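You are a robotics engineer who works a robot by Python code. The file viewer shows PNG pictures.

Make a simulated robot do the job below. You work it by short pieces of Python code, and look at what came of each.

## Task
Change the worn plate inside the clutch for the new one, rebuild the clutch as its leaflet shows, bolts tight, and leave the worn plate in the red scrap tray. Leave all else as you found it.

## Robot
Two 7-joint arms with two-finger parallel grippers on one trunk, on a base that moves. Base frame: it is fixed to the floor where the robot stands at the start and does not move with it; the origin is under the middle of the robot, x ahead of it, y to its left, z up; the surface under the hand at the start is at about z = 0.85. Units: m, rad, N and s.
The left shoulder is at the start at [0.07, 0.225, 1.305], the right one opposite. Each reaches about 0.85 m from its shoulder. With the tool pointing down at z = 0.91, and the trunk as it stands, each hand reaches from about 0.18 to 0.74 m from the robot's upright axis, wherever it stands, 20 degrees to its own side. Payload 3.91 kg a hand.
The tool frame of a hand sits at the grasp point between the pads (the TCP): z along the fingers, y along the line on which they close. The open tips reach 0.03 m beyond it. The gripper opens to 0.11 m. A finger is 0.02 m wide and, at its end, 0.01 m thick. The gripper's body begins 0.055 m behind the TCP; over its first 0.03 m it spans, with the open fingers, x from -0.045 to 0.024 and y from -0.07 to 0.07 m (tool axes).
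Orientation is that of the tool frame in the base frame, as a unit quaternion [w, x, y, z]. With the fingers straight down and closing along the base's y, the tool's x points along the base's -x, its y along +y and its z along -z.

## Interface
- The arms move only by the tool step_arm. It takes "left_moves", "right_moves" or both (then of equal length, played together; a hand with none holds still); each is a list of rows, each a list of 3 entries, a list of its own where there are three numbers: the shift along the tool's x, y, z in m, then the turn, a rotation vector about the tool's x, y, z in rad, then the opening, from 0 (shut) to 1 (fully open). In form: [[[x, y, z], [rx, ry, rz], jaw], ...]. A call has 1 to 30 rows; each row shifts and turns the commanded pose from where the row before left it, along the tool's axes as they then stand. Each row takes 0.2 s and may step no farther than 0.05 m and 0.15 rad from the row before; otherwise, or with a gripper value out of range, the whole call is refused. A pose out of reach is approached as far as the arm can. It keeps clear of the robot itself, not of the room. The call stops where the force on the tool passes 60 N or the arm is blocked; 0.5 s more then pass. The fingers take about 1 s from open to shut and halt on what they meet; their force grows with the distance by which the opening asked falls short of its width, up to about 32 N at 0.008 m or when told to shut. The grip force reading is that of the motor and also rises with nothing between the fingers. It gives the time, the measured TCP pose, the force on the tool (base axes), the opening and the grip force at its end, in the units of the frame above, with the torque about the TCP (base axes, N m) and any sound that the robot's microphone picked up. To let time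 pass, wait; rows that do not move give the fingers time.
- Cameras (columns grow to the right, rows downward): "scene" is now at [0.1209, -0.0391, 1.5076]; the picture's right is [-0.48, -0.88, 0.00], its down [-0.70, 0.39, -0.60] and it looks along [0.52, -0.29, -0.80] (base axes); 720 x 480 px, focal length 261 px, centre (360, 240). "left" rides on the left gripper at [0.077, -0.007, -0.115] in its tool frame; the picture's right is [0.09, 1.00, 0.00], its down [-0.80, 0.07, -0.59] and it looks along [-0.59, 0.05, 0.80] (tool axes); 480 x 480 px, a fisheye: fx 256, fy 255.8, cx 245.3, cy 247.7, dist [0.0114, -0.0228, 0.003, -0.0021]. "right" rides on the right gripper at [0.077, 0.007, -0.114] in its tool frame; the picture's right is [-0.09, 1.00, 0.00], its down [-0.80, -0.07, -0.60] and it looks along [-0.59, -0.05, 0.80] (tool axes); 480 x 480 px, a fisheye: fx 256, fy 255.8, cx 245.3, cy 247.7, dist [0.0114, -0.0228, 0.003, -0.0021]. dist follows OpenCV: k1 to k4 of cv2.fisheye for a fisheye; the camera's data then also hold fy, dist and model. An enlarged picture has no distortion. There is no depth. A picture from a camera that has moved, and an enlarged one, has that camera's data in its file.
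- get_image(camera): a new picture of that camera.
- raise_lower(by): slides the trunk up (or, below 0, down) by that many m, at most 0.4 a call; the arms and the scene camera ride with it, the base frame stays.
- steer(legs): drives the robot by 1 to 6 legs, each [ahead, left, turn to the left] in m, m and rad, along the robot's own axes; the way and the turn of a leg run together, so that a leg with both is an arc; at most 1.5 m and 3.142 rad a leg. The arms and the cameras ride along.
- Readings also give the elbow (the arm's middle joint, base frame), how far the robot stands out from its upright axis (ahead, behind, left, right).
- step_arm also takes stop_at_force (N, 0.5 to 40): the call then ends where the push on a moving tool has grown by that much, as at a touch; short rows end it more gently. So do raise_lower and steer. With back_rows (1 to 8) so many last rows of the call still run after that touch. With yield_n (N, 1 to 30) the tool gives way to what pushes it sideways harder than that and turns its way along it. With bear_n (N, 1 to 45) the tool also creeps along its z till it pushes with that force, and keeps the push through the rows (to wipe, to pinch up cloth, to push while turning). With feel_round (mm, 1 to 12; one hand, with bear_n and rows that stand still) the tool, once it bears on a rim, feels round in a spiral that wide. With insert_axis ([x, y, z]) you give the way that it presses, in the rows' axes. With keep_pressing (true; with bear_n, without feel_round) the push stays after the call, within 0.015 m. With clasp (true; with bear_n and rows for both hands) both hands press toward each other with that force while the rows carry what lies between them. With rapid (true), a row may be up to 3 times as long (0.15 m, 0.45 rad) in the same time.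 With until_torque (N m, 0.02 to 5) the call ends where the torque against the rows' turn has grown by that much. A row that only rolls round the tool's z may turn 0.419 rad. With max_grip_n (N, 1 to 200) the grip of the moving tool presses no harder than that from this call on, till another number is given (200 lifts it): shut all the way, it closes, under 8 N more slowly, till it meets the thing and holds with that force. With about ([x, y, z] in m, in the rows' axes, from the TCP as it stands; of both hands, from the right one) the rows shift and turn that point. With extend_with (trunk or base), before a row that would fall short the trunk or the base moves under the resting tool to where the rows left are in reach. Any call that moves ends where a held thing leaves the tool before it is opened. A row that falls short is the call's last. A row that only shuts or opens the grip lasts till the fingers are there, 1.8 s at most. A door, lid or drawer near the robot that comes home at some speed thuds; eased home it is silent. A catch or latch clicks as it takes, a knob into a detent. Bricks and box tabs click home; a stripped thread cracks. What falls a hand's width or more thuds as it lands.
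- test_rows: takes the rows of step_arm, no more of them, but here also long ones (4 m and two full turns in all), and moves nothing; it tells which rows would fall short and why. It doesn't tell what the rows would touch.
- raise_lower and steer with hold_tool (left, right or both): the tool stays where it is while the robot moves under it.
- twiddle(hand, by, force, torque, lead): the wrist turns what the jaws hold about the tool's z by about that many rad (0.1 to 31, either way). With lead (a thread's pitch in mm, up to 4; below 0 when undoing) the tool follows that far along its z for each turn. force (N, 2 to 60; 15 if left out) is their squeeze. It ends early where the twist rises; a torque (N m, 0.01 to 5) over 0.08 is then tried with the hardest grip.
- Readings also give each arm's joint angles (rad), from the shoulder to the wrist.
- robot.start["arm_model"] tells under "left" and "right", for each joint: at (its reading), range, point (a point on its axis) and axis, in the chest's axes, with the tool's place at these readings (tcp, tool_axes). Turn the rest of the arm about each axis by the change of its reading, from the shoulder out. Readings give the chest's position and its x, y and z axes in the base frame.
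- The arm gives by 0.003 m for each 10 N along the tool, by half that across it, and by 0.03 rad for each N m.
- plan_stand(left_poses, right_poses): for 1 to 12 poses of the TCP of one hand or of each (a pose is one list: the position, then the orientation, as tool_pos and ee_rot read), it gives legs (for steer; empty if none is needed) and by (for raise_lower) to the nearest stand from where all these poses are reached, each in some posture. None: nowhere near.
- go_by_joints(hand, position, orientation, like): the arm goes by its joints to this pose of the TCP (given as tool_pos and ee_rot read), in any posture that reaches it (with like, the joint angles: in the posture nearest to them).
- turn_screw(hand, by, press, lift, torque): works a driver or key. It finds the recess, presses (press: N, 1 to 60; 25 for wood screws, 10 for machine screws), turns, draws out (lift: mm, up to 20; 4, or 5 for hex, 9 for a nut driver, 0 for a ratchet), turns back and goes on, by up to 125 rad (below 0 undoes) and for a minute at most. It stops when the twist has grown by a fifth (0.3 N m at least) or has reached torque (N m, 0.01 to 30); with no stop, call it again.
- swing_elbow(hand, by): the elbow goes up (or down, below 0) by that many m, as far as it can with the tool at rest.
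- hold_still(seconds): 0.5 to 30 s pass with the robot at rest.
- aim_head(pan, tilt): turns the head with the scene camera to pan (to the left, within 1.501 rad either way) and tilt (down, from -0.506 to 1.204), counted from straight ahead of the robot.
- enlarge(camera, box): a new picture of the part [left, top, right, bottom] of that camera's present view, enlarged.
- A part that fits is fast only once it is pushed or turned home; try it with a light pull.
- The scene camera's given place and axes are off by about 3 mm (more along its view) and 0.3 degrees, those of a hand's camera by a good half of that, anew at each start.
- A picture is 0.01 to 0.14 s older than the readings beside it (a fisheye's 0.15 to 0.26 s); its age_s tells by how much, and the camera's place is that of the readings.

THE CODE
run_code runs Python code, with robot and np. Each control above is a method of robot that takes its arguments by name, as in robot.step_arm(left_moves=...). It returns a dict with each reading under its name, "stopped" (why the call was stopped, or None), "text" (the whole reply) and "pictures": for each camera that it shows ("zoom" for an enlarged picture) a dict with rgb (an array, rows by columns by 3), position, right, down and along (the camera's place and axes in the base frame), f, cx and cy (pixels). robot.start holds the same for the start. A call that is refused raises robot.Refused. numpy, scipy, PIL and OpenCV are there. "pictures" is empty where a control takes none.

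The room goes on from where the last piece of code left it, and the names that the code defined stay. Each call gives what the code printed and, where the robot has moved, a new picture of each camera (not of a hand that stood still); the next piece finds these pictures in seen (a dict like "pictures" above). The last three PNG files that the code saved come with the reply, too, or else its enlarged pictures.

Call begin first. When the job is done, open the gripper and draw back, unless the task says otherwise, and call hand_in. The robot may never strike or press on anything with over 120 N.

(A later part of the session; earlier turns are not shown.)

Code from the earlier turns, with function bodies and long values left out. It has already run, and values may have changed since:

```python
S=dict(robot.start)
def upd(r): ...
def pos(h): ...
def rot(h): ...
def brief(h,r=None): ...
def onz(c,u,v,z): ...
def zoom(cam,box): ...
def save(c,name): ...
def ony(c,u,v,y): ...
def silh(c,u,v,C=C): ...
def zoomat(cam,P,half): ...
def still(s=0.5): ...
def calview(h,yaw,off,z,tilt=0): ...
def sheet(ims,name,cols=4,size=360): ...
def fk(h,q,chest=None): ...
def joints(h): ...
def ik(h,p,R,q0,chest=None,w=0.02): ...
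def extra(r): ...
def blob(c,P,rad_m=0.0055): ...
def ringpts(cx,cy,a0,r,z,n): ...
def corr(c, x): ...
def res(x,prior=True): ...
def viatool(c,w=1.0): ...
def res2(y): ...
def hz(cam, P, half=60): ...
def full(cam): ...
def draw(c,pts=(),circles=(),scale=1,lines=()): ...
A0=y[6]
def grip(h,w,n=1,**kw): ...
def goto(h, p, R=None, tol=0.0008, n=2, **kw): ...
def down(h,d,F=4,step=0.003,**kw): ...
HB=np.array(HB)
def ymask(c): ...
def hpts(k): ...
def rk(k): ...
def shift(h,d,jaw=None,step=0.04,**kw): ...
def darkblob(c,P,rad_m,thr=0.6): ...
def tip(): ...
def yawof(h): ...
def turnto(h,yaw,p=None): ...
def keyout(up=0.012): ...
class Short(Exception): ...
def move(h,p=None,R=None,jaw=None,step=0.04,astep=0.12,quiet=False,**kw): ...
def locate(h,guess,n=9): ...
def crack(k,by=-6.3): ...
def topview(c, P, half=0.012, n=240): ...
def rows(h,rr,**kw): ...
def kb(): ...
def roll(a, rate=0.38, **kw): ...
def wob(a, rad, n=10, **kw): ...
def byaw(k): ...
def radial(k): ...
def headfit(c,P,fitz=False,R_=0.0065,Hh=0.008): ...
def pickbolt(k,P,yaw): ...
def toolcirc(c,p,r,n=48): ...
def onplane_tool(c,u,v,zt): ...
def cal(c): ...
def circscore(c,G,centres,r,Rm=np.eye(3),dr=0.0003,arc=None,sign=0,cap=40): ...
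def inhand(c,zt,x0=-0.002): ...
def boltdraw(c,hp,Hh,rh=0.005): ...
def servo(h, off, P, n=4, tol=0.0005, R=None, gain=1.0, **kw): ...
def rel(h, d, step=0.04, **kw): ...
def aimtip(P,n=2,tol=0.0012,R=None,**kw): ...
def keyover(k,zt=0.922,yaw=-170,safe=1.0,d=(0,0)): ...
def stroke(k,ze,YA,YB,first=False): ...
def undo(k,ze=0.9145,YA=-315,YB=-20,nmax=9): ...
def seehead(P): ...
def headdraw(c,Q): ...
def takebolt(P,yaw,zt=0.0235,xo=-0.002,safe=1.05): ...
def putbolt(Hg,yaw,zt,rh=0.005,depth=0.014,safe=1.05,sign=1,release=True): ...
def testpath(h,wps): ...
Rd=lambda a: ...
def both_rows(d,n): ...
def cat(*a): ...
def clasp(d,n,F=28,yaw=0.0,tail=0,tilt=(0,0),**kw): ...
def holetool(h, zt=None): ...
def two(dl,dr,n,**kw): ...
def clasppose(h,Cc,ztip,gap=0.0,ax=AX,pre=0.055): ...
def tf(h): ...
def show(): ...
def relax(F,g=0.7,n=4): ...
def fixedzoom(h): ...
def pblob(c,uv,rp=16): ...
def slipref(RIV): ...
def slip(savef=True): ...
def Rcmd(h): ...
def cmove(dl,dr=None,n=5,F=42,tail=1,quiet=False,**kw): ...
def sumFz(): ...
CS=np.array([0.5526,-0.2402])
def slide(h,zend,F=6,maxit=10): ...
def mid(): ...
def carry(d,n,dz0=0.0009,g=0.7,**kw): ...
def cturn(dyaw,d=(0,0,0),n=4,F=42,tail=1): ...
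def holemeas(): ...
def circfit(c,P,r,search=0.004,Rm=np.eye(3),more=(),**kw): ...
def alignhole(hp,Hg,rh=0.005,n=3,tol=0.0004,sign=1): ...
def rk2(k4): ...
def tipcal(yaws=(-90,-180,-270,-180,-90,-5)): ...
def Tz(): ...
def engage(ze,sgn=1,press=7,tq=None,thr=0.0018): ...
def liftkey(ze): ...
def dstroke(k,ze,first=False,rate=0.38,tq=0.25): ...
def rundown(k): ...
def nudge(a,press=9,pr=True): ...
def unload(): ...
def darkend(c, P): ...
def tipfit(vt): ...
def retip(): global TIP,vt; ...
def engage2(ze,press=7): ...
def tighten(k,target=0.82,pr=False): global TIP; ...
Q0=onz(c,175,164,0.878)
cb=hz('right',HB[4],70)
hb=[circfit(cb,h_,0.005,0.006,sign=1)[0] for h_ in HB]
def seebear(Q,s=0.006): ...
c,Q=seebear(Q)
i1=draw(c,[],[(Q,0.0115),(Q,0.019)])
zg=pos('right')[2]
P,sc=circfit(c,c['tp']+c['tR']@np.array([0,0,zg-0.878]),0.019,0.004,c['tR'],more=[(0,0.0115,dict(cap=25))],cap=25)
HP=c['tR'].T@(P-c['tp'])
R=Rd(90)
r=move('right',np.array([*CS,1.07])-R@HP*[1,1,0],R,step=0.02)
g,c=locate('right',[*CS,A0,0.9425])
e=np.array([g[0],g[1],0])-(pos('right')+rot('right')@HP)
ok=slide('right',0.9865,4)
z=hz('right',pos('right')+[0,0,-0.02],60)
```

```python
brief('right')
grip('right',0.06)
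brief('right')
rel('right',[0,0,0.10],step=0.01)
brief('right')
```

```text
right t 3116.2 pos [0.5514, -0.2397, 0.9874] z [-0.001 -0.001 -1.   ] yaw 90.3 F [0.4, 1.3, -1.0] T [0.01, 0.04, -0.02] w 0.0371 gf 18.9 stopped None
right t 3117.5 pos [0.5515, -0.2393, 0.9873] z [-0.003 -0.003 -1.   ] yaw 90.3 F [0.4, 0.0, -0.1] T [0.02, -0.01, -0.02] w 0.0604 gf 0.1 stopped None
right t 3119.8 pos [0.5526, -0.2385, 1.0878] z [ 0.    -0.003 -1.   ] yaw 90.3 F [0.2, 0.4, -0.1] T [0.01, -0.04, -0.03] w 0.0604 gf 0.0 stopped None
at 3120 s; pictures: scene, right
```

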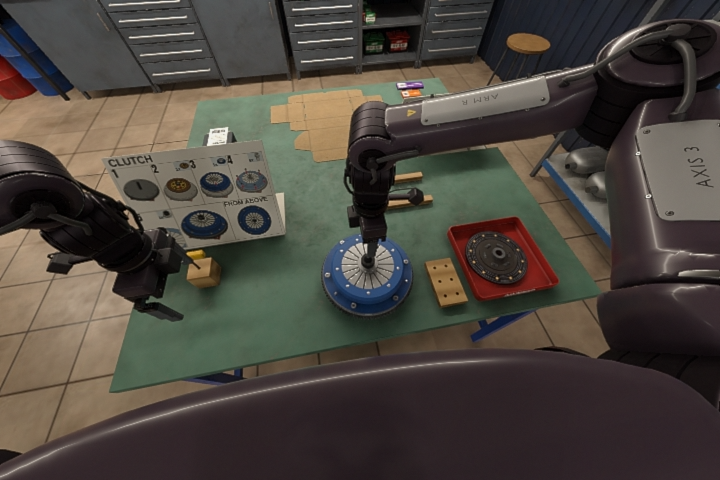

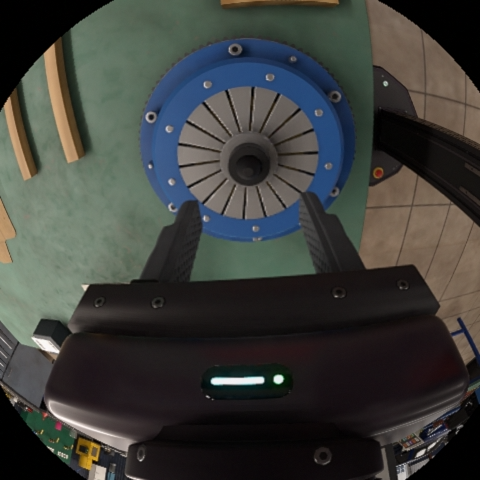

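```python
move('right',[0.48,-0.48,1.13],Rd(90),jaw=1.0)
brief('right'); brief('left')
from PIL import Image
ims=[]
for box in ([310,225,430,325],[420,205,570,315],[95,135,295,255],[160,230,250,310]):
    r=robot.enlarge(camera='scene',box=box)
    im=Image.fromarray(r['pictures']['zoom']['rgb'])
    ims.append(im)
ims[0].save('fin_clutch.png')
ims[2].save('fin_leaflet.png')
W=ims[1].width+ims[3].width; H=max(ims[1].height,ims[3].height)
c=Image.new('RGB',(W,H)); c.paste(ims[1],(0,0)); c.paste(ims[3],(ims[1].width,0)); c.save('fin_tray_key.png')
```

```text
right t 3122.3 pos [0.4789, -0.4813, 1.1301] z [ 0.001 -0.004 -1.   ] yaw 89.8 F [-0.9, 0.0, -0.3] T [-0.02, 0.0, -0.03] w 0.1095 gf 0.0 stopped None
right t 3122.3 pos [0.4789, -0.4813, 1.1301] z [ 0.001 -0.004 -1.   ] yaw 89.8 F [-0.9, 0.0, -0.3] T [-0.02, 0.0, -0.03] w 0.1095 gf 0.0 stopped None
left t 3122.3 pos [0.4815, 0.1508, 1.1201] z [-0.004 -0.001 -1.   ] yaw -88.2 F [-0.7, -0.2, 0.8] T [0.0, 0.03, 0.0] w 0.1097 gf 0.1 stopped None
at 3122 s; pictures: scene, right, fin_clutch.png, fin_leaflet.png, fin_tray_key.png
```

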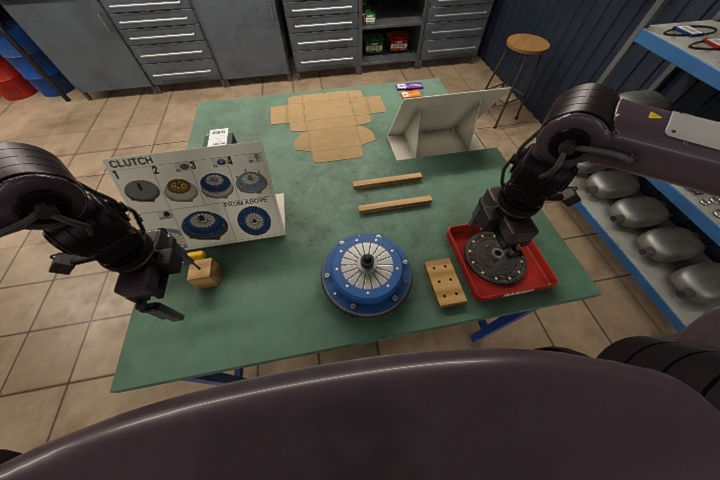

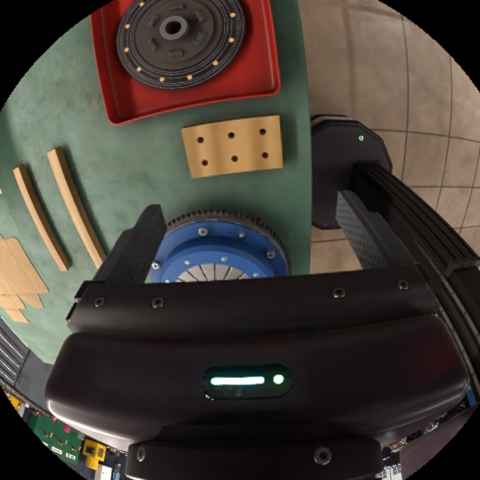

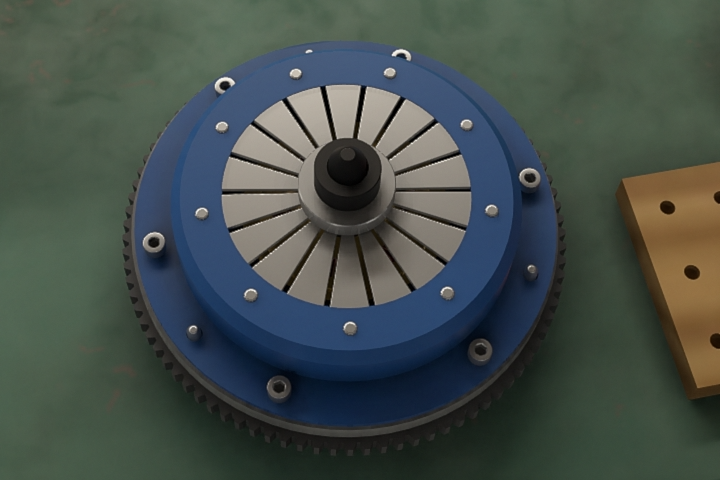

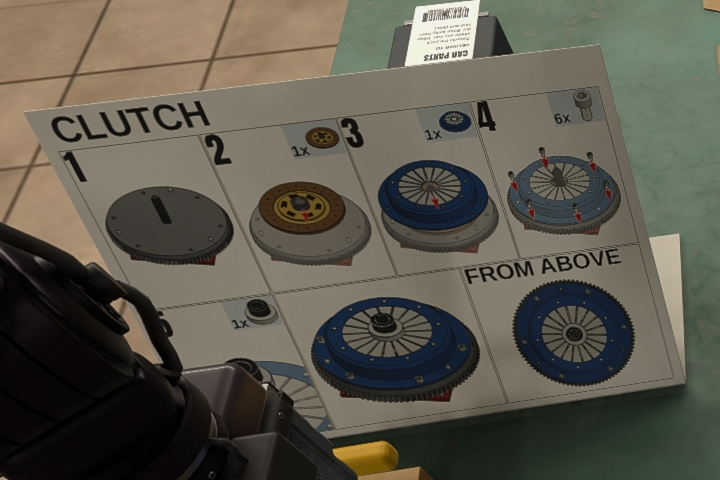

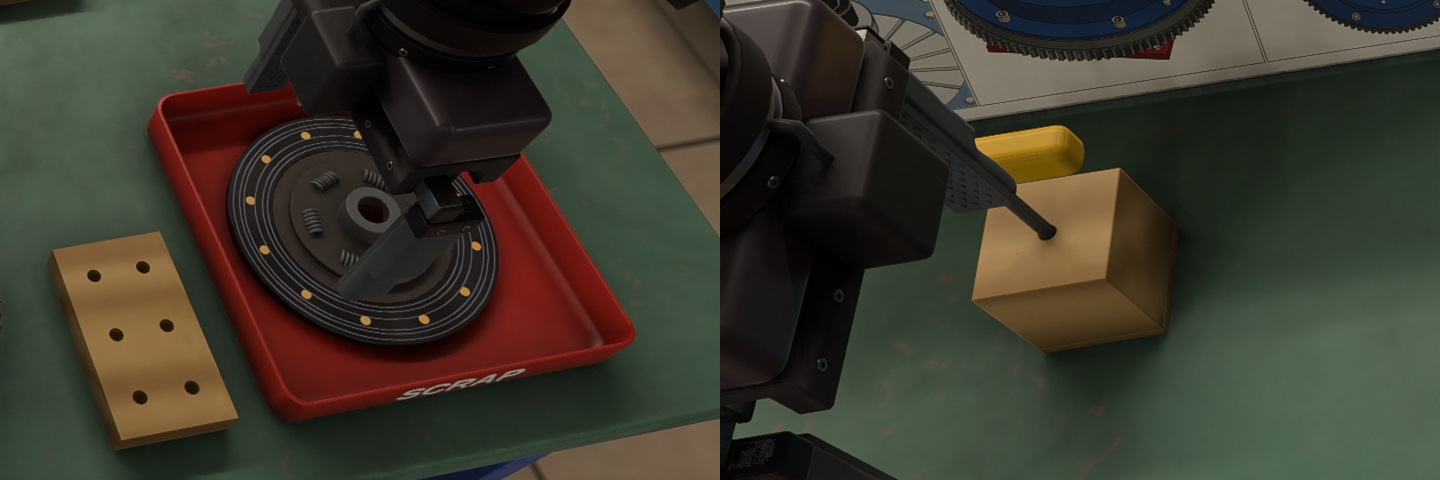

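Request:
hand_in()

```text
Handed in.
```

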